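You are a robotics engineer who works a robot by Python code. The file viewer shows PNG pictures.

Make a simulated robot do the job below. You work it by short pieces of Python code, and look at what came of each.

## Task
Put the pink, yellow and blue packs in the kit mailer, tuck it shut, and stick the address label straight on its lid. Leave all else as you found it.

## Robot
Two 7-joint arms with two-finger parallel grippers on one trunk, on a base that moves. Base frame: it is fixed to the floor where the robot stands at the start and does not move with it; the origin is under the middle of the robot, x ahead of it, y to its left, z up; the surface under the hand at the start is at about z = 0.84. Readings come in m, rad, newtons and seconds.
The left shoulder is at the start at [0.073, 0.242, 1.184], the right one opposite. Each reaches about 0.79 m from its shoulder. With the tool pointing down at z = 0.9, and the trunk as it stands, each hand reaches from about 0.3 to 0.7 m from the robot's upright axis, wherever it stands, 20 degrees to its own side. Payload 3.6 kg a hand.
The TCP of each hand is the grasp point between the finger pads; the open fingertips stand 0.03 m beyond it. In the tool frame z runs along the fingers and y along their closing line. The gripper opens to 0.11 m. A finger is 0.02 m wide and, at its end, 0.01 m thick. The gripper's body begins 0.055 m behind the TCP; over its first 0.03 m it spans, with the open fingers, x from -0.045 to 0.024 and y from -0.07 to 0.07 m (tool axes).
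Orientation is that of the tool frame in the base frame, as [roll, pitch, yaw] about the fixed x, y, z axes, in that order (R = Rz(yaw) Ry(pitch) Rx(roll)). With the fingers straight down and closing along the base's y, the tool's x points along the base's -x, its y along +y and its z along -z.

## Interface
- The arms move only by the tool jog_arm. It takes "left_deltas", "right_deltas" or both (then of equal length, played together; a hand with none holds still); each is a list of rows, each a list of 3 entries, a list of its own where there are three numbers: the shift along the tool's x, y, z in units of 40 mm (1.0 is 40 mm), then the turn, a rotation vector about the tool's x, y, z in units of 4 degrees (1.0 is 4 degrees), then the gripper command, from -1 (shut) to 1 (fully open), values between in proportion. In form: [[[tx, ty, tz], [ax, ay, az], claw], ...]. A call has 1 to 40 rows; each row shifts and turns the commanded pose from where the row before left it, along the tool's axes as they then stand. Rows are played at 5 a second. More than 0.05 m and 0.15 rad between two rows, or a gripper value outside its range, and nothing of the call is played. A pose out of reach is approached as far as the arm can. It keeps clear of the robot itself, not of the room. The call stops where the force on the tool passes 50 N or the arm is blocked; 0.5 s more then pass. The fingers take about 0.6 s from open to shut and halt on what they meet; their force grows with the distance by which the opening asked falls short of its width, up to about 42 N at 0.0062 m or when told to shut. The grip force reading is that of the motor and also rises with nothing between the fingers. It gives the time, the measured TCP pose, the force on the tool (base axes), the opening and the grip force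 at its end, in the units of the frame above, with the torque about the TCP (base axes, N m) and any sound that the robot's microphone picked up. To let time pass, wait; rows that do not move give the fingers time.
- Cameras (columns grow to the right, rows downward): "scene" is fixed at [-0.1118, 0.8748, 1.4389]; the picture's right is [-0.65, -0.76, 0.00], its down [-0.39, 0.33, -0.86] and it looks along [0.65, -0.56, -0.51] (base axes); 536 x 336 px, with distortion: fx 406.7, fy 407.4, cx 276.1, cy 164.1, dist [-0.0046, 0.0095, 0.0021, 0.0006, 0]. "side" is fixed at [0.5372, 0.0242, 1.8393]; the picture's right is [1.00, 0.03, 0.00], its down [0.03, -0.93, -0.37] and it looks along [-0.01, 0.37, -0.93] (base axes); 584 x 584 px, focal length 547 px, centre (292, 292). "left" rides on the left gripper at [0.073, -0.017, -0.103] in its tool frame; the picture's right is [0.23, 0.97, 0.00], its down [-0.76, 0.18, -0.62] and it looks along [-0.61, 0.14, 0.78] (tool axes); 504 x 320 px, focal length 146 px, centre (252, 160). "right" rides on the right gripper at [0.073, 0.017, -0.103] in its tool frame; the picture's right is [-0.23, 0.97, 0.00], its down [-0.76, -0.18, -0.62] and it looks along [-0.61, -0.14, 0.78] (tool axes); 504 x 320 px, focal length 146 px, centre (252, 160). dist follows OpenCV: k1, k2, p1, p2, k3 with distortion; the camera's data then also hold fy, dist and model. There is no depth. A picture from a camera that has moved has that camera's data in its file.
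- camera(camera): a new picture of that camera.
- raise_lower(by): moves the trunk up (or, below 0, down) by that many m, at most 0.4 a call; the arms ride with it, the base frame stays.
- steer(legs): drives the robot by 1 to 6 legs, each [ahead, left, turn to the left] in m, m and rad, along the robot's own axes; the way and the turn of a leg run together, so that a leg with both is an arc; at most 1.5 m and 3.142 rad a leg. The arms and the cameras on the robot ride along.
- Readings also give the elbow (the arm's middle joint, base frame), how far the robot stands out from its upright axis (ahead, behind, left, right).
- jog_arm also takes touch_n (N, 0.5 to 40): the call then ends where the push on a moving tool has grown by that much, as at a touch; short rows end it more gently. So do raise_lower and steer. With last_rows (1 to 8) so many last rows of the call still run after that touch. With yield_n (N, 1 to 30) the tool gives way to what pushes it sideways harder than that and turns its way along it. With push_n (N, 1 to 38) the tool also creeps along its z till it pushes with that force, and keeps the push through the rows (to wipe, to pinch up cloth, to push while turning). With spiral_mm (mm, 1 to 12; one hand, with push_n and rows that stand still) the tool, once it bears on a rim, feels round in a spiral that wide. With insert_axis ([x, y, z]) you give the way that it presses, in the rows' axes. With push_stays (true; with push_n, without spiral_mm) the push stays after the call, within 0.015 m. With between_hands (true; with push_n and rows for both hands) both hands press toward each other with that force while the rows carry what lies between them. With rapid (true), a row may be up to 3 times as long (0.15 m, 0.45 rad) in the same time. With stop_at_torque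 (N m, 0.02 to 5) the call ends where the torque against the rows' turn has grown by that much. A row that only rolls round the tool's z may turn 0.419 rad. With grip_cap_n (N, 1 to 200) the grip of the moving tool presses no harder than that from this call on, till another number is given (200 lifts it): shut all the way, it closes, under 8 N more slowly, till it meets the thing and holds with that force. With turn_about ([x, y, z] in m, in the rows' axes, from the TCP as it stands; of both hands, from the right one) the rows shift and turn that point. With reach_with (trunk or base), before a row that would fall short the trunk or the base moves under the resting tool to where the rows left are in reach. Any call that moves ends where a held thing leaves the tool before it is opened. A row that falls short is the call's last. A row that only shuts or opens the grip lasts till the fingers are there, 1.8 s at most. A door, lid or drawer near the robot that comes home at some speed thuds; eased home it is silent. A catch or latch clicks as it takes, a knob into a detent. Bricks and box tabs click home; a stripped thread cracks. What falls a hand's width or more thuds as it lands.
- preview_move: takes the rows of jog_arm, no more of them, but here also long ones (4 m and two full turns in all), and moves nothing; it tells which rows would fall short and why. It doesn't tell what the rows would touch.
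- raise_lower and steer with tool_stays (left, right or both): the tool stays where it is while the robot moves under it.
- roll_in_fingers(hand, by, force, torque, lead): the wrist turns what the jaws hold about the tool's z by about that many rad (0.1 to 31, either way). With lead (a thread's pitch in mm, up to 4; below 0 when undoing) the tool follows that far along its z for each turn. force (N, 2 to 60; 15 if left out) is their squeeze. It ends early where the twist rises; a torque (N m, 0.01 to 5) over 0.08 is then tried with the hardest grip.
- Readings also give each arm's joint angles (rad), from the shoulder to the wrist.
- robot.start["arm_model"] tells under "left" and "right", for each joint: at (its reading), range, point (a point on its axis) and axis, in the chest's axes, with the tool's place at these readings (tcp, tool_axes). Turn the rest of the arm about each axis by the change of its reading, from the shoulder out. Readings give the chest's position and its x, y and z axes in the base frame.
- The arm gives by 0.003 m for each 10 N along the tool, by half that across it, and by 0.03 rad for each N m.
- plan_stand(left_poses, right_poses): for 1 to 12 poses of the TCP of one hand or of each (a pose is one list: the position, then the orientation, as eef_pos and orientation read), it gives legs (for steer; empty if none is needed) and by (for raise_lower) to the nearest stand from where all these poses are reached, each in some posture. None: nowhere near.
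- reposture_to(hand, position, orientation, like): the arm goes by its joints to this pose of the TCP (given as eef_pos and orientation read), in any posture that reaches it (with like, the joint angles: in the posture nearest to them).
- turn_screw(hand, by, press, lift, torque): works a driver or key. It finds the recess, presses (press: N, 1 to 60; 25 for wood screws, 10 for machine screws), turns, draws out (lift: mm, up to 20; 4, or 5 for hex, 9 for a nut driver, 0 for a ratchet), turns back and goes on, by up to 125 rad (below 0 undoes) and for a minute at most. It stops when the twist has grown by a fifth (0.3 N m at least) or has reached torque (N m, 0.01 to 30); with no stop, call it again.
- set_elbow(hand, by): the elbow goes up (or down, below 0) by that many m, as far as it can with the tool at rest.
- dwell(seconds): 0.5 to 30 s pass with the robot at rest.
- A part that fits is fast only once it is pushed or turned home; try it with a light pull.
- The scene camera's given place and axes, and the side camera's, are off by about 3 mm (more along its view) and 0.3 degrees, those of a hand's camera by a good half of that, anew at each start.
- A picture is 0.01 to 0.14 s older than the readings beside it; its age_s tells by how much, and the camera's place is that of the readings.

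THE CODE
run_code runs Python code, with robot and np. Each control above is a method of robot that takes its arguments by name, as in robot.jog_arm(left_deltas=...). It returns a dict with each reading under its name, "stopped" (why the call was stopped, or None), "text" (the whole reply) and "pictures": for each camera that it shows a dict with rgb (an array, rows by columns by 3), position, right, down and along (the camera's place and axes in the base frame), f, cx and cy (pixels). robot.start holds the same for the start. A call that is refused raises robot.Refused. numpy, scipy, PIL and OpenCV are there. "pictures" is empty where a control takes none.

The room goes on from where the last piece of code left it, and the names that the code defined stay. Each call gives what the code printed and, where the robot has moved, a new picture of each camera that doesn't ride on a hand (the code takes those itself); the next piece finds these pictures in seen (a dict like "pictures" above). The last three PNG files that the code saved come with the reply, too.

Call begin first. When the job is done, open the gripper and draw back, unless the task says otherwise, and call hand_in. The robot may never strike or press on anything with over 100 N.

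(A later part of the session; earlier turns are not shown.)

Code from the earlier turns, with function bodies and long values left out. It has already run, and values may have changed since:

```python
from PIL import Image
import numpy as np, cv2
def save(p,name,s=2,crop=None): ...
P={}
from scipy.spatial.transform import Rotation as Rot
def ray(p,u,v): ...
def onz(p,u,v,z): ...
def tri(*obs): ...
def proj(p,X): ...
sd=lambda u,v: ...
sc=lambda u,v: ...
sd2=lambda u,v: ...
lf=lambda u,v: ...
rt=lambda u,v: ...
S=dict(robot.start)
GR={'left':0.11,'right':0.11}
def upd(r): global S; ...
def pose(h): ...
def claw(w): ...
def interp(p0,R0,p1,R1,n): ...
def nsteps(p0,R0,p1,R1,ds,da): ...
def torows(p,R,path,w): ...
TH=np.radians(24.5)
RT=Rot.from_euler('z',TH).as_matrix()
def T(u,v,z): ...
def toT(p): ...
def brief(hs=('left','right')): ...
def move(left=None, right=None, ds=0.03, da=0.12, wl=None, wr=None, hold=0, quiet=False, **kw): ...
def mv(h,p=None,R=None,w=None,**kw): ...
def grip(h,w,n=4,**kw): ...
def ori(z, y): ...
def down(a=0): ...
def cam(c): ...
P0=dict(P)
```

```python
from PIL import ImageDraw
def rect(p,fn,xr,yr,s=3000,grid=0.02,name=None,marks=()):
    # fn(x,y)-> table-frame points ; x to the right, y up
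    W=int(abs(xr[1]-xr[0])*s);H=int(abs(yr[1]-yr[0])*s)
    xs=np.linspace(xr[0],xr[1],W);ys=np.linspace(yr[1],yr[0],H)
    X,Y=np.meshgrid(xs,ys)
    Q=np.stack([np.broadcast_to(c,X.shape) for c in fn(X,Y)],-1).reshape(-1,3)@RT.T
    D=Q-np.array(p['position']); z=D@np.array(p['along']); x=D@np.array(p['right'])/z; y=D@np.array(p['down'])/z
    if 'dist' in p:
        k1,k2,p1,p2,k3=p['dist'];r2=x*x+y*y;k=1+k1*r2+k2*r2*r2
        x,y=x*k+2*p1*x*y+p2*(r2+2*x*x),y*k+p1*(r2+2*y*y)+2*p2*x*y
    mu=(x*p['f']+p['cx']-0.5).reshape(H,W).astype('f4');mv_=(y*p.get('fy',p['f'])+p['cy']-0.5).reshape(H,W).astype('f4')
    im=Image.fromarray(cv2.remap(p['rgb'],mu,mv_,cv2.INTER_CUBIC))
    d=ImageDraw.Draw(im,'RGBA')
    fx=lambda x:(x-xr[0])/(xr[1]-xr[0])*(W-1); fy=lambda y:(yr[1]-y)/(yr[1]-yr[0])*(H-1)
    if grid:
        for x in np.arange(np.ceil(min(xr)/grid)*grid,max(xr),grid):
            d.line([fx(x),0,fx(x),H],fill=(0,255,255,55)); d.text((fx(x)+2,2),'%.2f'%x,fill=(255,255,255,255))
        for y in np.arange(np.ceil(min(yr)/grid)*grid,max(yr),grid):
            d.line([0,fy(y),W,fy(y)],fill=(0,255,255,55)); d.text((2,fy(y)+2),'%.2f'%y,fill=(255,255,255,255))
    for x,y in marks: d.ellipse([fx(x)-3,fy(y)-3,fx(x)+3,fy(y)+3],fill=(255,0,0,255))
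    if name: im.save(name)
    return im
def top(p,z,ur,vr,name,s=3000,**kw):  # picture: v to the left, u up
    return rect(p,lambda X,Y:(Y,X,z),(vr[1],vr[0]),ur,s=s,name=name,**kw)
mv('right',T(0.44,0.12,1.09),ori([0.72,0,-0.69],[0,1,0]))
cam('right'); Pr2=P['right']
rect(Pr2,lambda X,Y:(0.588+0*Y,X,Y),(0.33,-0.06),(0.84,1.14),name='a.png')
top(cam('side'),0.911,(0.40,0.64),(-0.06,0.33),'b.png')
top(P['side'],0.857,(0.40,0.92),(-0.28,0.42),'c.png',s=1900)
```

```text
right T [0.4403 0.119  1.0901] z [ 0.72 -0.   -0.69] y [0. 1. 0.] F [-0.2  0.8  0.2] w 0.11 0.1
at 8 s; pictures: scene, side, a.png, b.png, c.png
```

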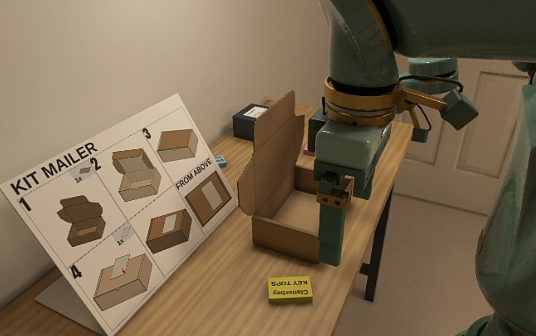

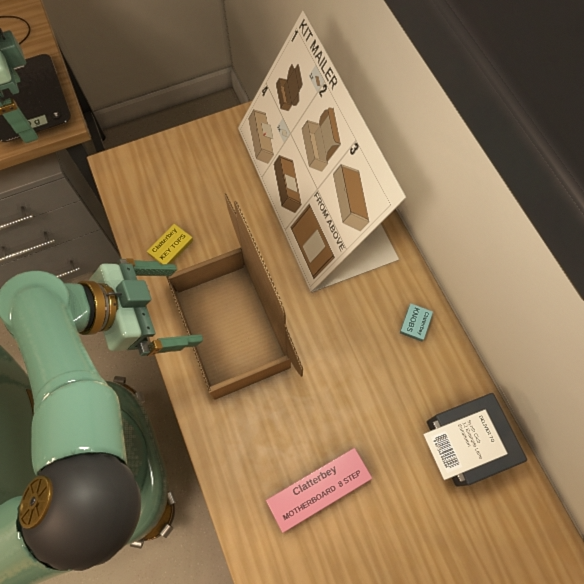

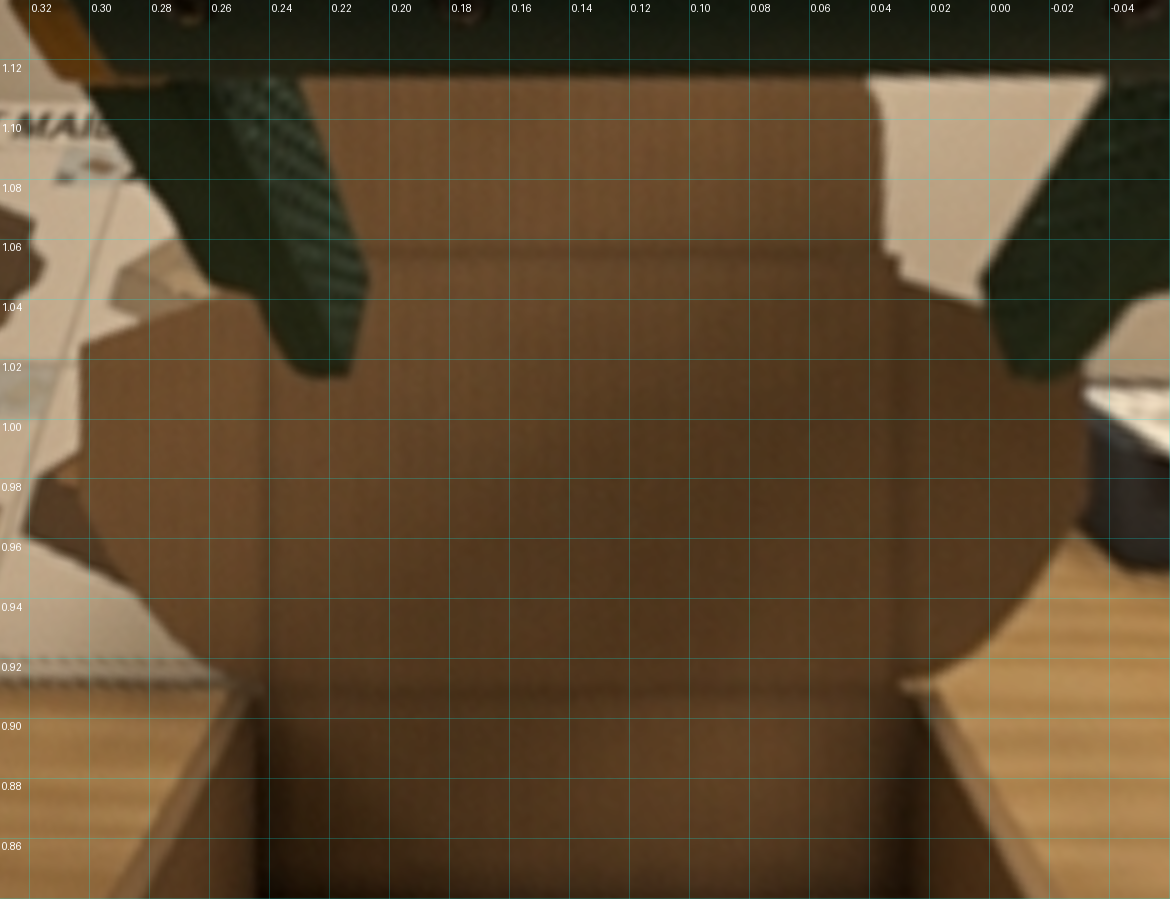

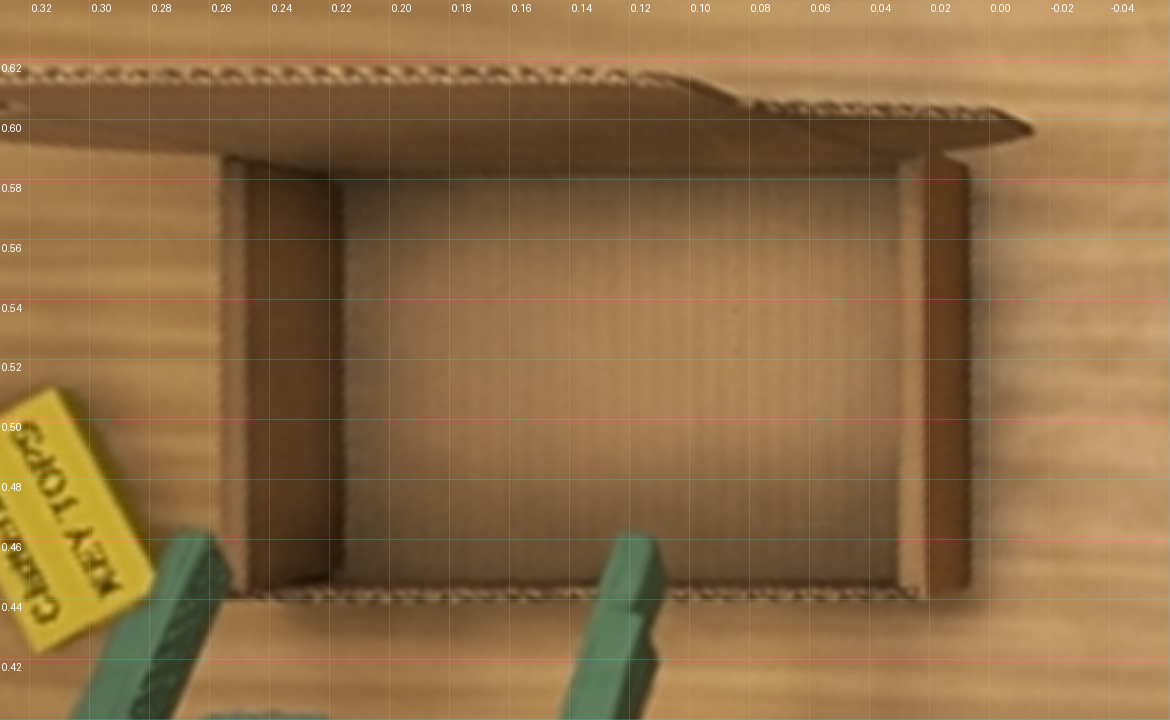

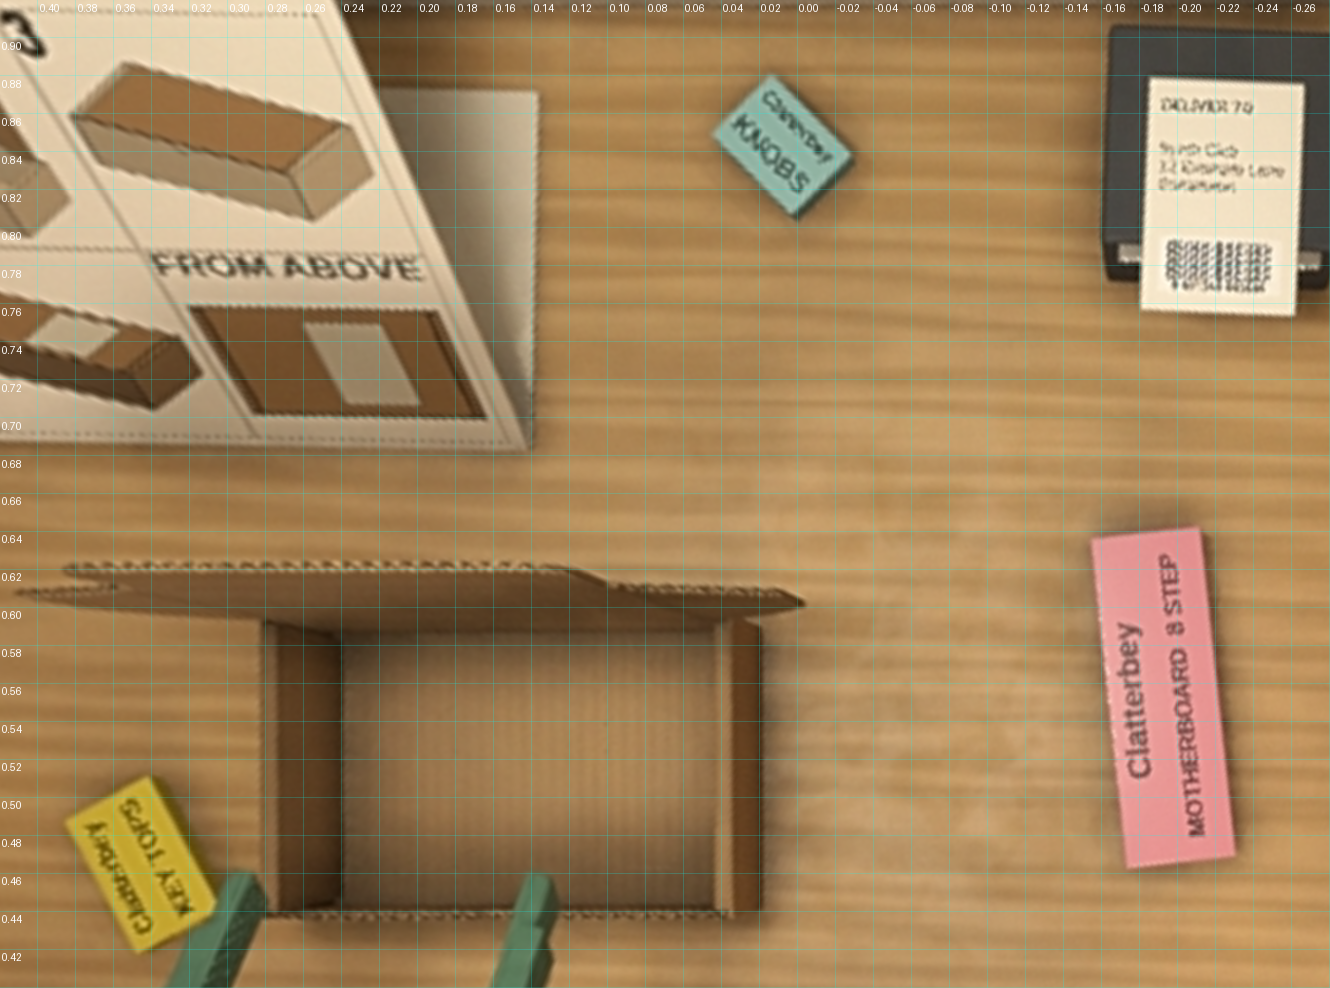

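```python
move(right=[(T(0.45,-0.05,1.10),down(0)),(T(0.553,-0.192,0.97),down(6.3))],wr=0.085)
top(cam('right'),0.857,(0.43,0.68),(-0.32,-0.06),'a.png',marks=[(-0.192,0.553)])
# card
c0=np.array([0.6894,0.1484,0.84]);c1=np.array([0.6947,0.57,0.84]);c2=np.array([0.8365,0.143,1.1034])
e1=(c0-c1)/np.linalg.norm(c0-c1);e2=(c2-c0)/np.linalg.norm(c2-c0)
fn=lambda X,Y:tuple(c1[i]+X*e1[i]+Y*e2[i] for i in range(3))
rect(P0['scene'],fn,(-0.01,0.44),(-0.01,0.32),name='b.png',grid=0)
rect(P0['side'],fn,(-0.01,0.44),(-0.01,0.32),name='c.png',grid=0)
print(S['text'])
```

```text
right T [ 0.5425 -0.1759  0.986 ] z [ 0.01 -0.01 -1.  ] y [-0.09  1.   -0.01] F [-0.1  0.4 -0.9] w 0.085 0.1
>> right hand out of reach, approached as far as the arm can: row 15 (row 15: joint 7 at its end (1 is at the shoulder); short by 0.021 m and 0.017 rad)
time_s: 11.6
left_eef_pos: [0.1034, 0.5858, 1.1833]
left_orientation: [-3.141, -0.001, -2.715]
left_force: [0.6, -0.7, 0.7]
left_torque: [0.0, -0.02, 0.0]
left_grip_width: 0.1104
left_grasp_force: 0.0
left_joint angles: [0.335, 2.327, 0.051, 2.098, 2.864, -1.703, 0.932]
left_elbow: [-0.1843, 0.5603, 1.3963]
right_eef_pos: [0.5666, 0.0649, 0.986]
right_orientation: [-3.135, 0.005, -2.62]
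right_force: [-0.3, 0.3, -0.9]
right_torque: [0.02, 0.0, 0.01]
right_grip_width: 0.085
right_grasp_force: 0.1
right_joint angles: [2.232, 0.689, -2.388, 1.548, -1.524, 1.347, -3.007]
right_elbow: [0.4032, -0.1493, 1.2874]
right hand out of reach, approached as far as the arm can: row 15 (row 15: joint 7 at its end (1 is at the shoulder); short by 0.021 m and 0.017 rad)
right joints allow a turn about the tool's z of: [5.934, 0.0]
trunk travel left (down, up): [-0.3, 0.463]
robot x, y, heading: [-0.0483, 0.1084, 0.424]
stands out: [0.59, 0.306, 0.545, 0.503]
chest position: [0.0006, 0.1308, 1.1836]
chest axes: [[0.8996, 0.4095, -0.1516], [-0.4143, 0.9101, -0.0003], [0.1379, 0.0631, 0.9884]]
at 12 s; pictures: scene, side, a.png, b.png, c.png
```

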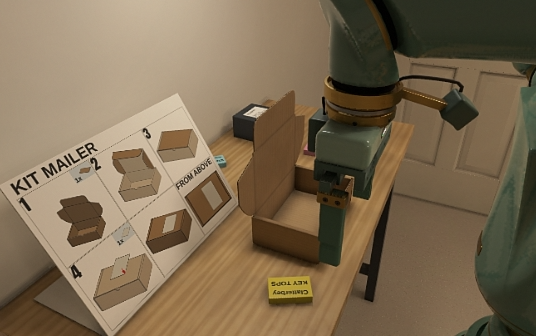

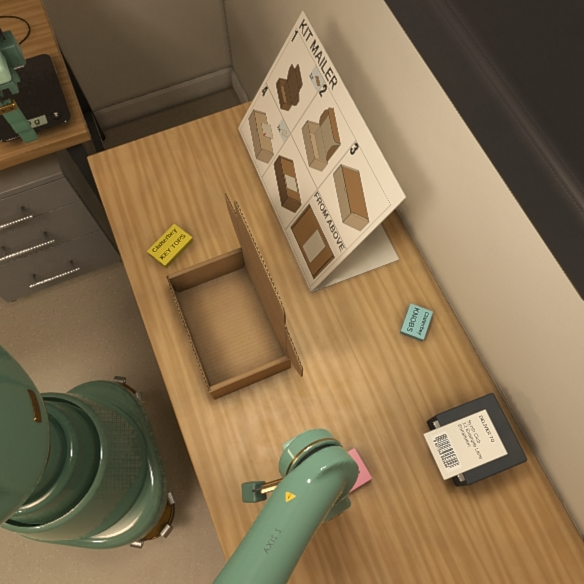

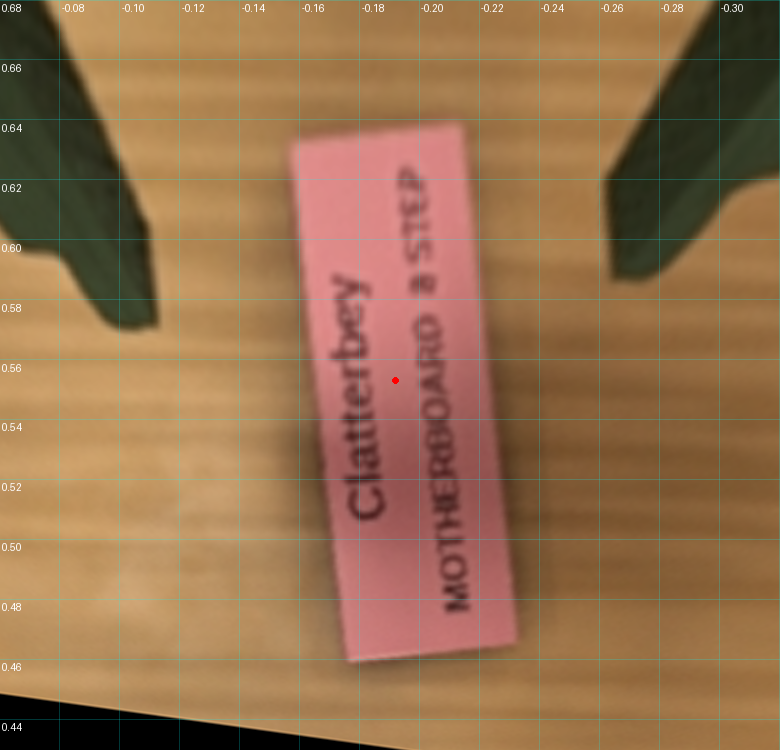

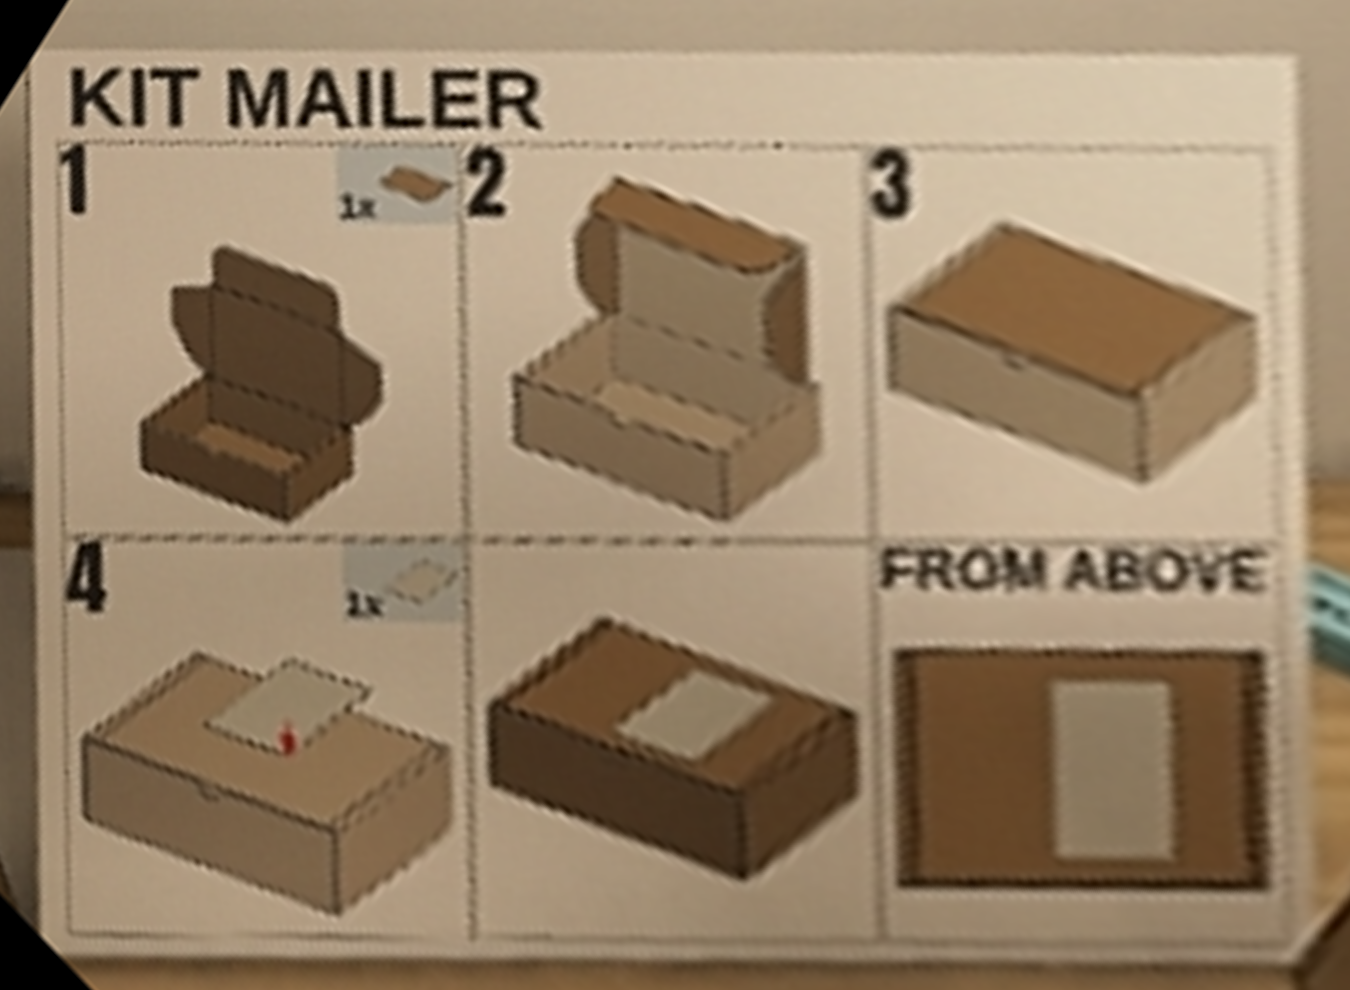

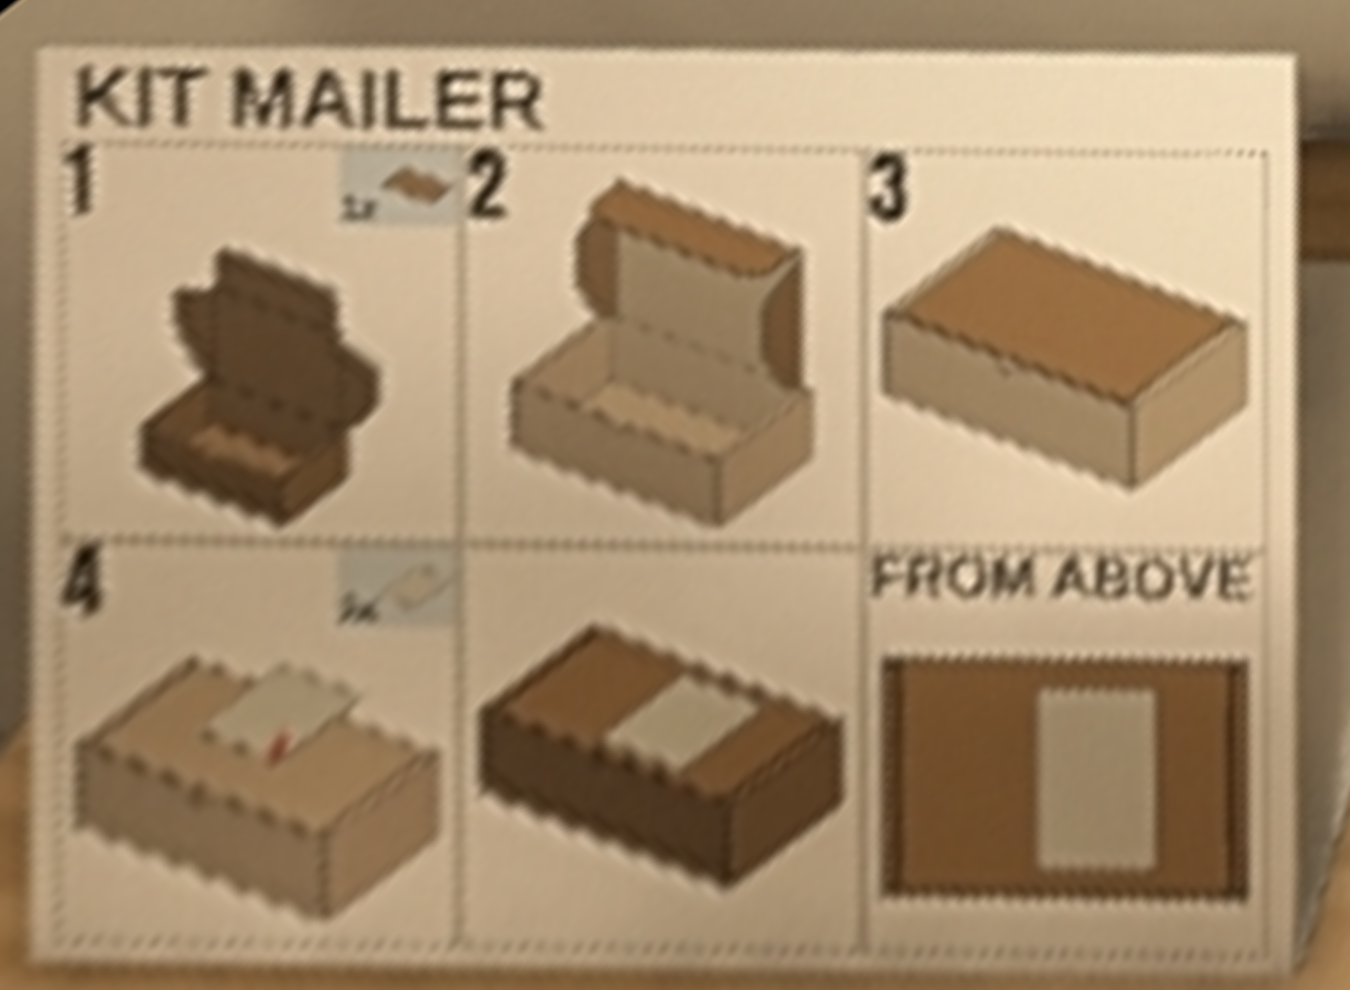

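```python
move(right=[(T(0.55,-0.194,0.99),down(-85)),(T(0.55,-0.194,0.95),down(-173.7))],wr=0.08,da=0.14)
top(cam('right'),0.857,(0.43,0.68),(-0.32,-0.06),'a.png',marks=[(-0.194,0.55)])
print(S['right_joint angles'])
```

```text
right T [ 0.5493 -0.1967  0.9482] z [-0. -0. -1.] y [ 0.11 -0.99  0.  ] F [-0.3  0.9  1.3] w 0.0798 0.0
[1.962, 0.792, -2.098, 1.468, -1.782, 1.477, 0.056]
at 17 s; pictures: scene, side, a.png
```

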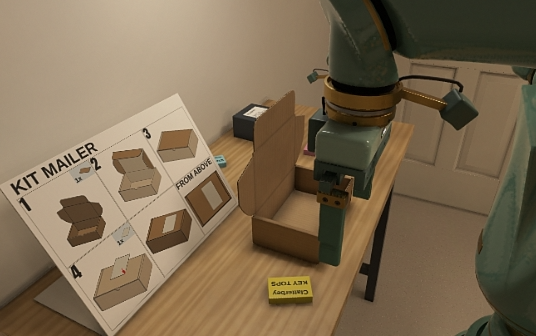

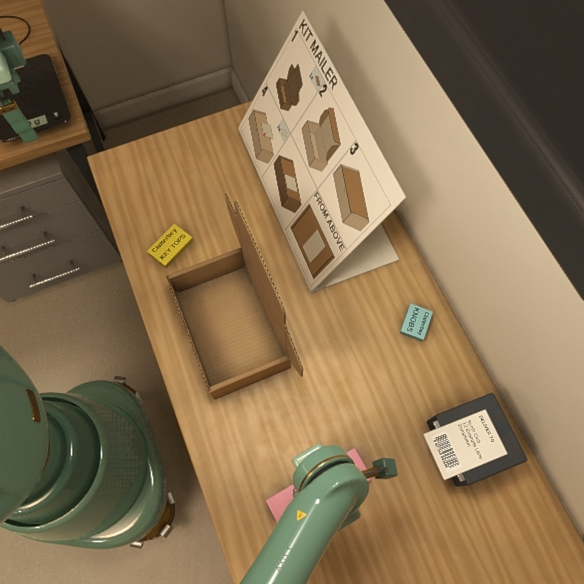

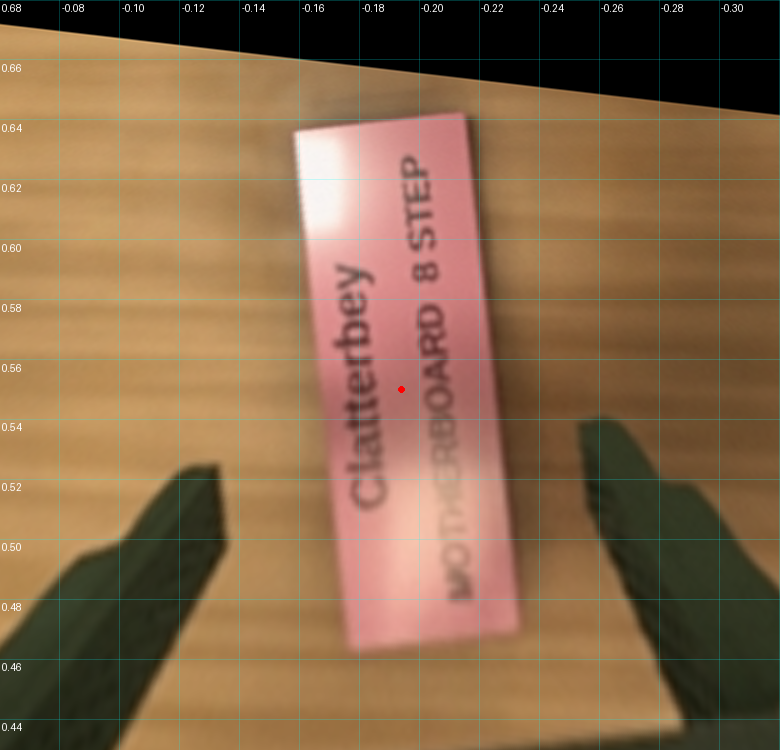

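```python
mv('right',T(0.551,-0.1955,0.885),down(-173.7))
mv('right',T(0.551,-0.1955,0.862),down(-173.7),ds=0.003,touch_n=3)
print(S['text'])
```

```text
right T [ 0.5509 -0.1949  0.887 ] z [-0. -0. -1.] y [ 0.11 -0.99  0.  ] F [-0.9  0.5 -0.6] w 0.0798 0.1
right T [ 0.5513 -0.1968  0.8691] z [ 0.  0. -1.] y [ 0.11 -0.99 -0.  ] F [-0.5 -0.6  1.6] w 0.0798 0.6
STOPPED stopped in row 8 (right hand): the force on the tool changed by as much as was asked; the commanded pose now lies on the row's line, as far along as the tool got
time_s: 20.0
left_eef_pos: [0.1032, 0.5854, 1.1834]
left_orientation: [-3.141, -0.001, -2.715]
left_force: [-0.1, -0.3, -0.6]
left_torque: [0.03, -0.02, 0.0]
left_grip_width: 0.1104
left_grasp_force: 0.0
left_joint angles: [0.319, 2.292, 0.07, 2.103, 2.843, -1.719, 0.967]
left_elbow: [-0.1852, 0.5695, 1.3943]
right_eef_pos: [0.5833, 0.0496, 0.8691]
right_orientation: [-3.141, -0.005, 0.537]
right_force: [-0.2, -0.8, 1.6]
right_torque: [-0.06, -0.04, -0.04]
right_grip_width: 0.0798
right_grasp_force: 0.6
right_joint angles: [1.772, 0.75, -2.079, 1.384, -1.803, 1.311, 0.112]
right_elbow: [0.4215, -0.1574, 1.1842]
right joints allow a turn about the tool's z of: [2.967, -3.142]
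trunk travel left (down, up): [-0.3, 0.463]
robot x, y, heading: [-0.0483, 0.1084, 0.424]
stands out: [0.653, 0.306, 0.552, 0.512]
chest position: [-0.0009, 0.1311, 1.187]
chest axes: [[0.9002, 0.4098, -0.1474], [-0.4144, 0.9101, -0.0001], [0.1341, 0.0612, 0.9891]]
stopped in row 8 (right hand): the force on the tool changed by as much as was asked; the commanded pose now lies on the row's line, as far along as the tool got
at 20 s; pictures: scene, side
```

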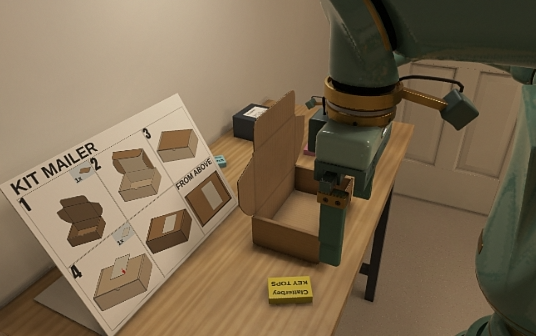

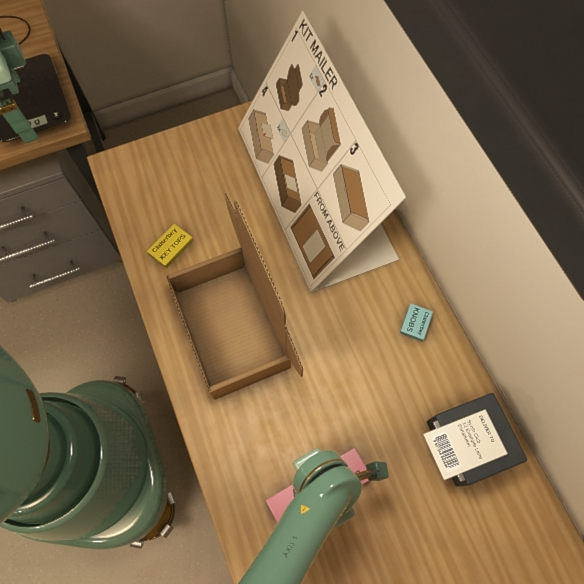

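```python
mv('right',T(0.551,-0.1955,0.872),down(-173.7))
grip('right',0.0,n=3,grip_cap_n=15)
mv('right',T(0.551,-0.1955,0.99),down(-173.7))
move(right=[(T(0.48,-0.12,1.0),down(-90)),(T(0.50,0.1385,0.99),down(-90))])
top(cam('right'),0.911,(0.40,0.64),(-0.02,0.30),'a.png')
save(P['right'],'b.png',2)
```

```text
right T [ 0.5519 -0.1962  0.8722] z [ 0.  0. -1.] y [ 0.11 -0.99 -0.  ] F [-0.8  0.5 -0.1] w 0.0798 0.1
right T [ 0.5519 -0.1959  0.8723] z [-0.  0. -1.] y [ 0.11 -0.99 -0.  ] F [-1.  -0.1 -0.1] w 0.0572 11.9
right T [ 0.5492 -0.1942  0.9902] z [-0.  0. -1.] y [ 0.11 -0.99 -0.  ] F [-0.2 -0.5 -1.1] w 0.0572 11.9
right T [0.5002 0.1382 0.9881] z [ 0.   -0.01 -1.  ] y [ 1. -0.  0.] F [ 0.3 -0.1 -0.9] w 0.0572 12.4
at 30 s; pictures: scene, side, a.png, b.png
```

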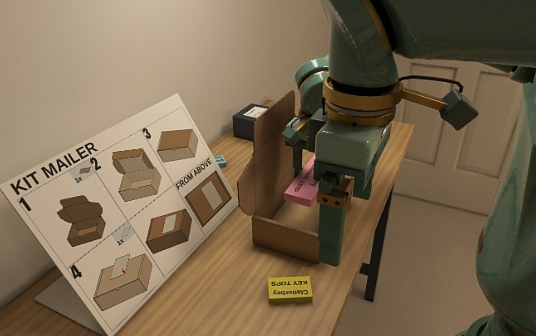

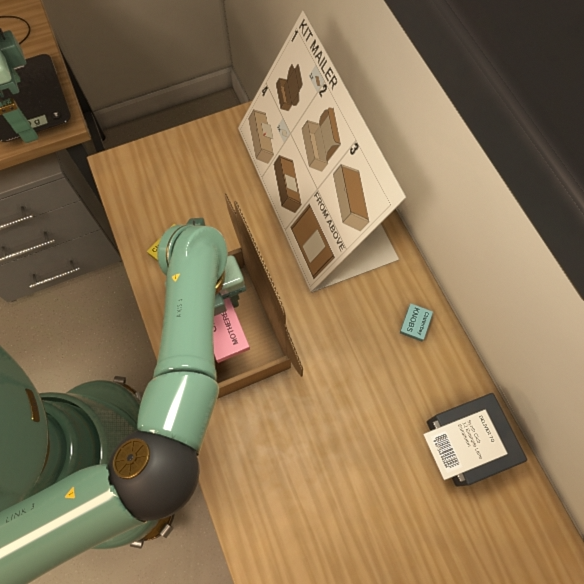

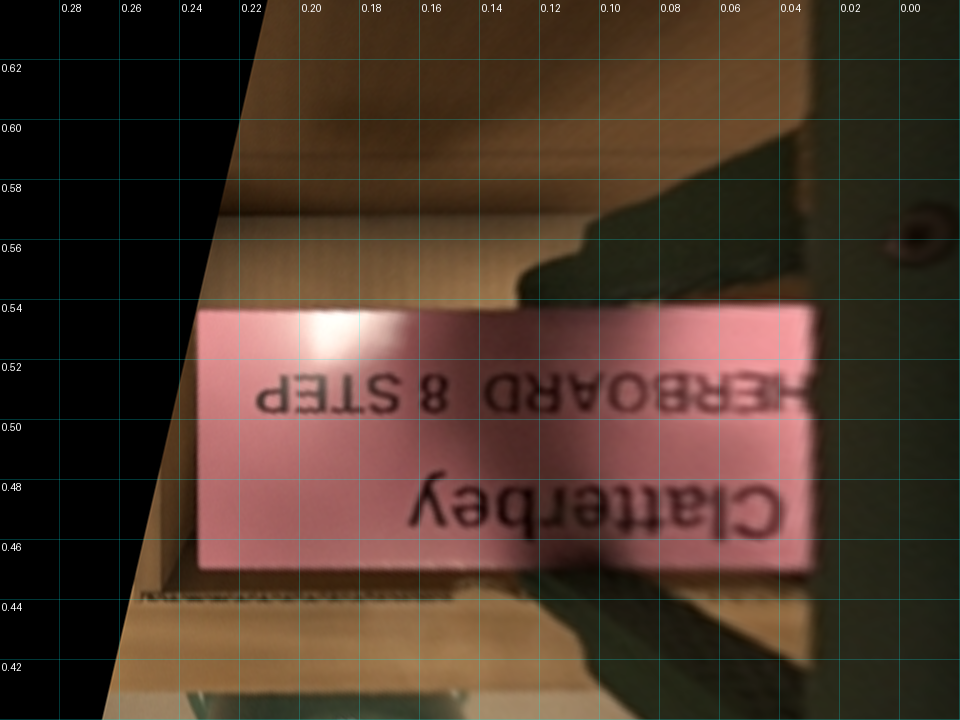

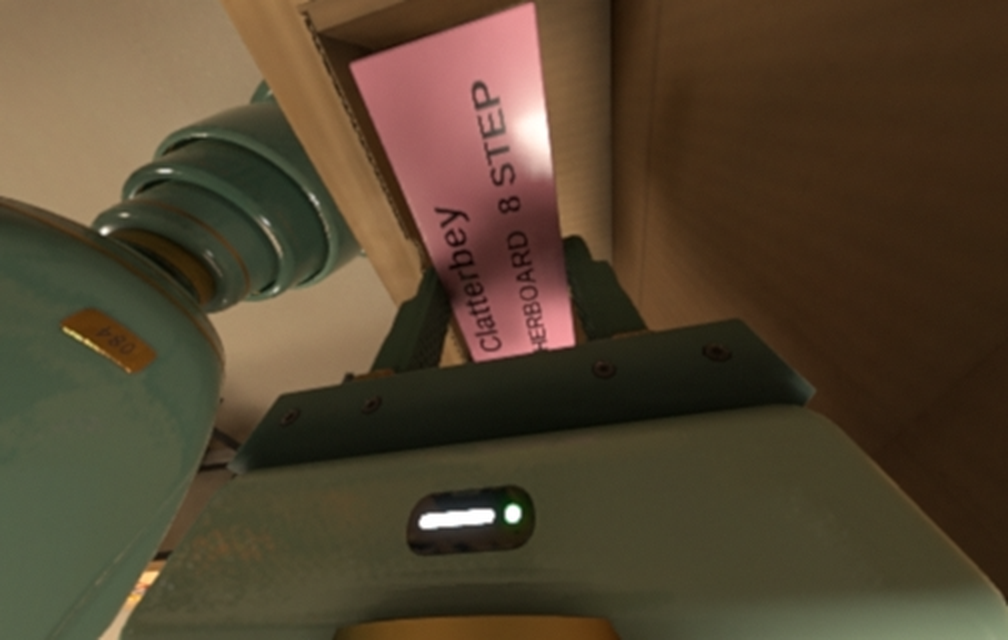

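```python
mv('right',T(0.508,0.1385,0.93),down(-90),ds=0.02)
mv('right',T(0.508,0.1385,0.868),down(-90),ds=0.005,touch_n=3)
```

```text
right T [0.5079 0.14   0.93  ] z [-0.  0. -1.] y [ 1.    0.01 -0.  ] F [ 0.6 -0.5 -0.6] w 0.0572 11.8
right T [0.508  0.1371 0.8753] z [ 0.  0. -1.] y [1. 0. 0.] F [ 0.4  0.1 -0.7] w 0.0572 12.1
STOPPED stopped in row 13 (right hand): the force on the tool changed by as much as was asked; the commanded pose now lies on the row's line, as far along as the tool got
at 34 s; pictures: scene, side
```

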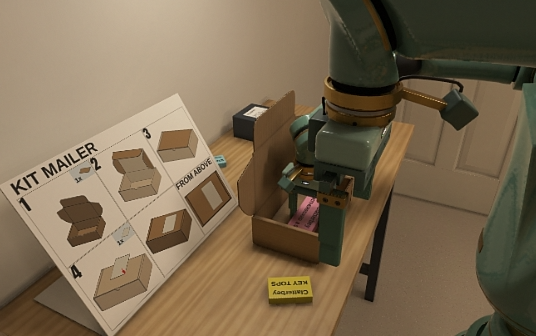

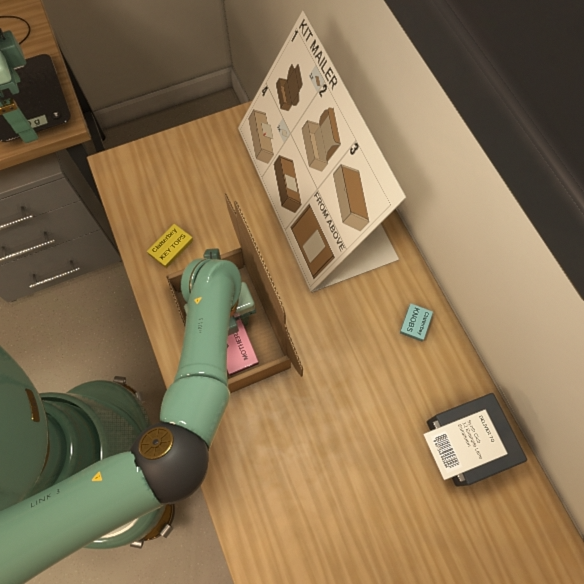

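```python
grip('right',0.07)
move(right=[(T(0.505,0.1385,0.99),down(-90)),(T(0.48,-0.2,1.03),down(-90))])
move(left=[(T(0.42,0.30,1.08),down(0)),(T(0.461,0.1385,0.98),down(0))],wl=0.07)
top(cam('left'),0.859,(0.40,0.64),(-0.02,0.30),'a.png')
top(P['left'],0.911,(0.40,0.64),(-0.02,0.30),'b.png')
print(S['text'])
```

```text
right T [0.5079 0.137  0.8754] z [ 0.  0. -1.] y [1. 0. 0.] F [0.4 0.5 0. ] w 0.0698 0.1
right T [ 0.479  -0.1986  1.0311] z [ 0.  0. -1.] y [1. 0. 0.] F [-0.   0.4  0.5] w 0.0698 0.0
left T [0.4378 0.2358 1.039 ] z [-0. -0. -1.] y [ 0.  1. -0.] F [-0.2  0.3  0. ] w 0.07 0.1
>> left hand out of reach, approached as far as the arm can: row 11 (row 11: joint 1, 2 at its end (1 is at the shoulder); short by 0.005 m and 0.0 rad)
time_s: 41.8
left_eef_pos: [0.3006, 0.3961, 1.039]
left_orientation: [-3.141, -0.001, -2.715]
left_force: [-0.3, 0.2, 0.0]
left_torque: [-0.01, 0.03, 0.04]
left_grip_width: 0.07
left_grasp_force: 0.1
left_joint angles: [-1.15, 2.562, 1.388, 1.943, 2.318, -1.759, 1.874]
left_elbow: [0.0991, 0.6019, 1.2551]
left hand out of reach, approached as far as the arm can: row 11 (row 11: joint 1, 2 at its end (1 is at the shoulder); short by 0.005 m and 0.0 rad)
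right_eef_pos: [0.5186, 0.0184, 1.0316]
right_orientation: [3.14, -0.002, 2.0]
right_force: [-0.1, 0.4, -0.6]
right_torque: [0.0, 0.02, 0.0]
right_grip_width: 0.0698
right_grasp_force: 0.0
right_joint angles: [2.265, 0.97, -2.178, 1.822, -1.799, 1.632, -1.328]
right_elbow: [0.3797, -0.2291, 1.2728]
left joints allow a turn about the tool's z of: [4.887, -1.047]
trunk travel left (down, up): [-0.303, 0.46]
robot x, y, heading: [-0.0481, 0.1085, 0.424]
stands out: [0.535, 0.306, 0.453, 0.562]
chest position: [-0.001, 0.1311, 1.1901]
chest axes: [[0.9002, 0.4101, -0.1467], [-0.4145, 0.91, 0.0], [0.1334, 0.0608, 0.9892]]
at 42 s; pictures: scene, side, a.png, b.png
```

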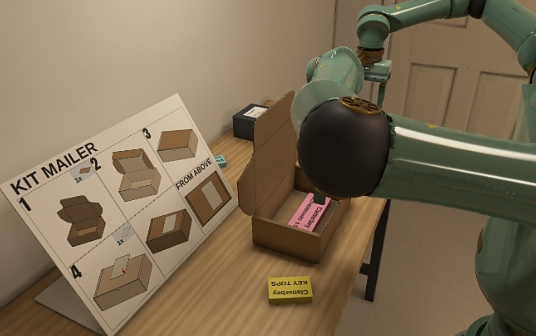

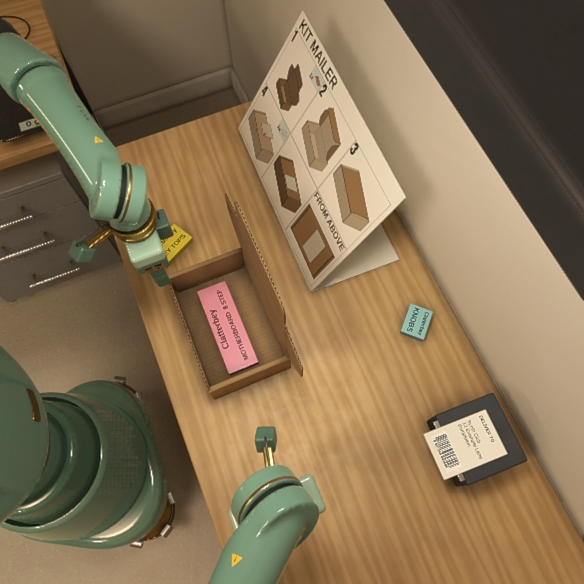

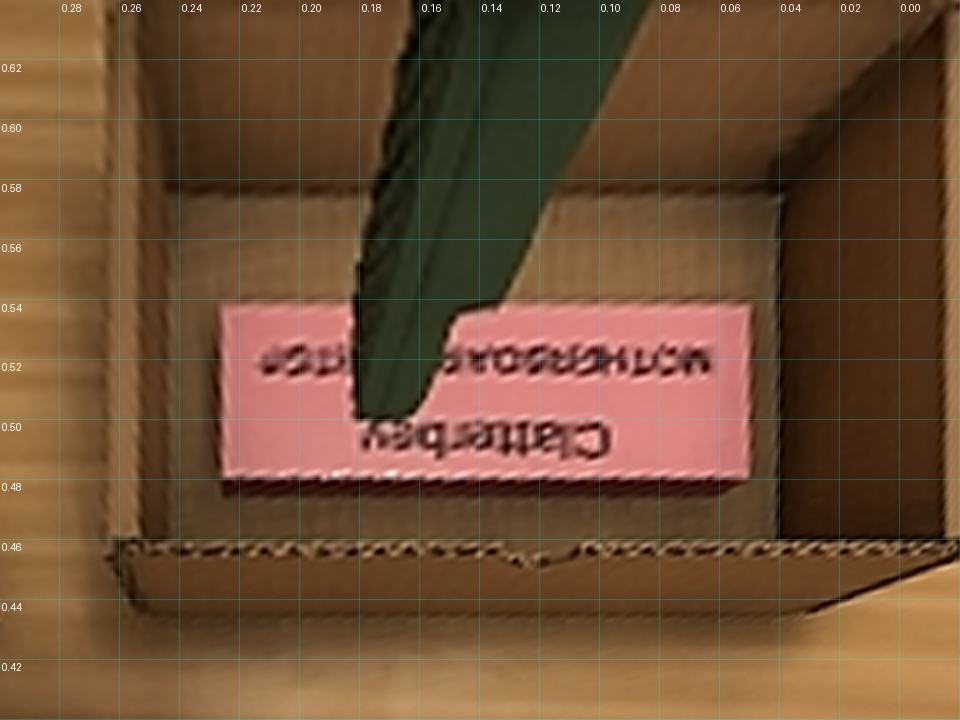

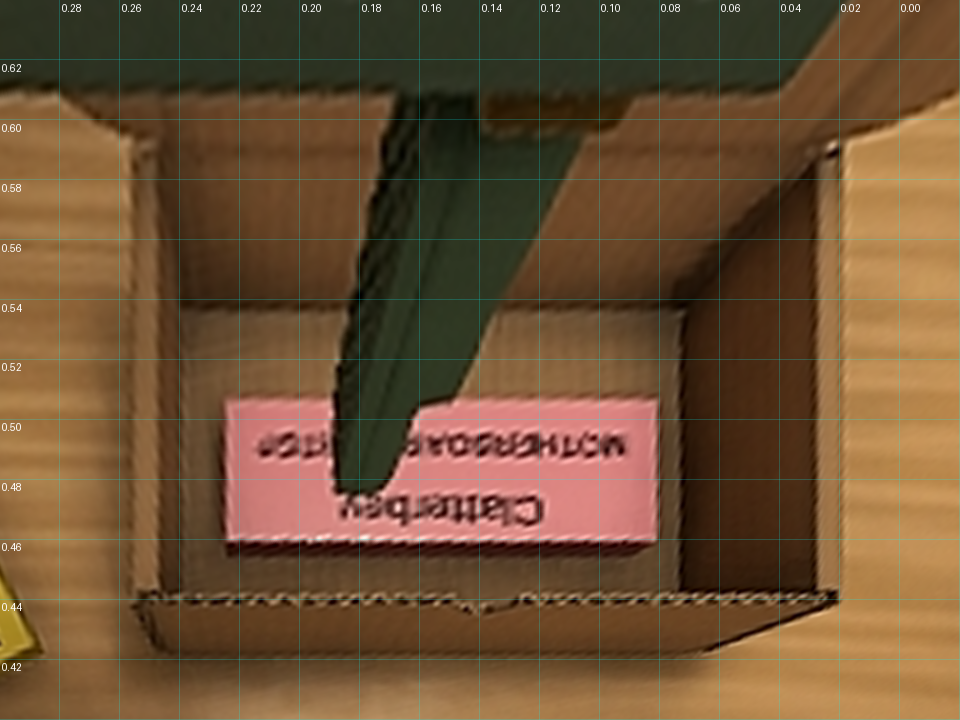

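```python
from scipy.optimize import least_squares
AM=robot.start['arm_model']
def chest():
    return np.array(S['chest position']),np.array(S['chest axes']).T
def rotm(a,t):
    K=np.array([[0,-a[2],a[1]],[a[2],0,-a[0]],[-a[1],a[0],0]]); return np.eye(3)+np.sin(t)*K+(1-np.cos(t))*K@K
def fk(h,q,ch=None):
    m=AM[h];c,C=ch or chest();R=np.eye(3);t=np.zeros(3);pts=[]
    for i in range(7):
        a=np.array(m['axis'][i]);a=a/np.linalg.norm(a);p=np.array(m['point'][i])
        pts.append(c+C@(R@p+t))
        Ri=rotm(a,q[i]-m['at'][i]); t=R@(p-Ri@p)+t; R=R@Ri
    return c+C@(R@np.array(m['tcp'])+t),C@R@np.array(m['tool_axes']).T,np.array(pts)
for h in ('left','right'):
    p,R,pts=fk(h,S[h+'_joint angles']); print(p-pose(h)[0],np.abs(R-pose(h)[1]).max(),pts[3],S[h+'_elbow'])
def ik(h,p,R,q0,ch=None,wm=0.003):
    rg=np.array(AM[h]['range']);mid=rg.mean(1);hw=(rg[:,1]-rg[:,0])/2
    def f(q):
        a,A,_=fk(h,q,ch); return np.r_[a-p,0.2*Rot.from_matrix(A.T@R).as_rotvec(),wm*((q-mid)/hw)**3]
    s=least_squares(f,np.clip(q0,rg[:,0]+1e-3,rg[:,1]-1e-3),bounds=(rg[:,0],rg[:,1]),max_nfev=60)
    return s.x,np.linalg.norm(s.fun[:6]),np.minimum(s.x-rg[:,0],rg[:,1]-s.x).min()
def iks(h,p,R,n=30,ch=None):
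    rg=np.array(AM[h]['range']);rs=np.random.RandomState(0);out=[]
    for _ in range(n):
        q,e,m=ik(h,p,R,rs.uniform(rg[:,0],rg[:,1]),ch)
        if e<0.002 and not any(np.abs(q-o[0]).max()<0.3 for o in out): out.append((q,m))
    out.sort(key=lambda o:-o[1])
    for q,m in out: print(q.round(2),'margin %.2f'%m,'elbow',toT(fk(h,q,ch)[2][3]).round(2))
    return out
o=iks('left',T(0.46,0.2,1.0),down(0)); print()
o=iks('right',T(0.46,0.07,1.0),down(0))
```

```text
[-0.0014 -0.0004  0.0026] 0.0005335638817240142 [0.0993 0.6036 1.2573] [0.0991, 0.6019, 1.2551]
[-0.0014  0.0006  0.0024] 0.0014272192565286707 [ 0.3781 -0.2299  1.2753] [0.3797, -0.2291, 1.2728]
[ 1.95  0.43 -1.85  1.8  -1.88  1.61 -2.3 ] margin 0.70 elbow [0.36 0.47 1.25]
[ 1.8   0.46 -1.66  1.8   2.2  -1.81  1.9 ] margin 0.66 elbow [0.36 0.47 1.21]

[ 1.95  0.34 -1.84  1.74 -1.86  1.61 -2.27] margin 0.72 elbow [ 0.37 -0.2   1.25]
[ 1.8   0.36 -1.66  1.74  2.2  -1.81  1.94] margin 0.66 elbow [ 0.37 -0.21  1.21]
at 42 s; pictures: none, as the robot has not moved
```

```python
mv('left',T(0.36,0.42,1.20),down(0))
def repost(h,p,R,like):
    q,e,m=ik(h,p,R,np.array(like)); print('ik',q.round(2),e,m)
    r=upd(robot.reposture_to(hand=h,position=list(map(float,p)),orientation=Rot.from_matrix(R).as_euler('xyz').tolist(),like=q.tolist()))
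    brief((h,)); print(S[h+'_joint angles']); return r
try:
    repost('left',T(0.36,0.40,1.18),down(0),[1.95,0.43,-1.85,1.8,-1.88,1.61,-2.3])
except robot.Refused as e: print(e)
print(S['text'])
```

```text
left T [0.3602 0.4157 1.1944] z [ 0. -0. -1.] y [ 0.  1. -0.] F [ 0.9  0.6 -0.4] w 0.07 0.0
>> left hand out of reach, approached as far as the arm can: row 9 (row 9: joint 5 at its end (1 is at the shoulder); short by 0.007 m and 0.0 rad)
ik [ 2.41  1.11 -1.73  2.13 -1.88  2.27 -2.91] 7.382871700922292e-05 0.09134106006755305
left T [0.359  0.4005 1.1805] z [ 0.  0. -1.] y [0. 1. 0.] F [ 0.2 -0.6 -0.6] w 0.07 0.0
[2.389, 1.117, -1.693, 2.131, -1.894, 2.29, -2.918]
time_s: 50.0
left_eef_pos: [0.1606, 0.5133, 1.1805]
left_orientation: [3.141, 0.002, -2.718]
left_force: [0.4, -0.5, -0.6]
left_torque: [0.0, 0.01, 0.03]
left_grip_width: 0.07
left_grasp_force: 0.0
left_joint angles: [2.389, 1.117, -1.693, 2.131, -1.894, 2.29, -2.918]
left_elbow: [-0.0749, 0.6535, 1.2851]
right_eef_pos: [0.5179, 0.0177, 1.031]
right_orientation: [3.14, -0.002, 2.0]
right_force: [0.1, 0.7, 1.1]
right_torque: [0.0, -0.01, 0.0]
right_grip_width: 0.0698
right_grasp_force: 0.1
right_joint angles: [2.262, 0.969, -2.183, 1.822, -1.798, 1.625, -1.325]
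right_elbow: [0.3797, -0.2291, 1.2728]
trunk travel left (down, up): [-0.303, 0.46]
robot x, y, heading: [-0.0483, 0.1084, 0.424]
stands out: [0.534, 0.306, 0.576, 0.562]
chest position: [-0.0014, 0.1296, 1.1907]
chest axes: [[0.9005, 0.41, -0.1452], [-0.4144, 0.9101, 0.0001], [0.1322, 0.0601, 0.9894]]
at 50 s; pictures: scene, side
```

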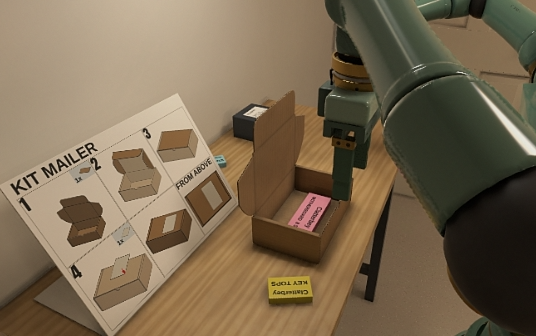

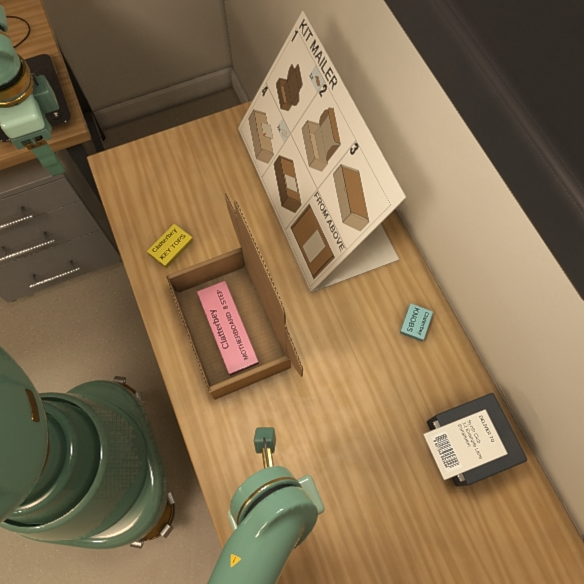

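```python
move(left=[(T(0.43,0.28,1.06),down(0)),(T(0.462,0.1385,0.96),down(0))],wl=0.07,hold=1)
mv('left',T(0.462,0.1385,0.877),down(0),ds=0.006,touch_n=3)
if not S['stopped']:
    mv('left',T(0.512,0.1385,0.877),down(0),ds=0.005,touch_n=3)
print(S['left_joint angles'])
save(cam('left'),'a.png',2)
```

```text
left T [0.4625 0.1403 0.9599] z [-0.  0. -1.] y [-0.01  1.    0.  ] F [-0.5  0.1  0.3] w 0.07 0.0
left T [0.4632 0.1375 0.8766] z [-0.  0. -1.] y [0. 1. 0.] F [-1.1  1.   0.7] w 0.07 0.1
left T [0.5108 0.1362 0.8765] z [ 0. -0. -1.] y [ 0.01  1.   -0.  ] F [-0.4 -0.1 -0.4] w 0.07 0.1
[1.599, 0.173, -1.796, 1.351, -2.093, 1.548, -2.405]
at 60 s; pictures: scene, side, a.png
```

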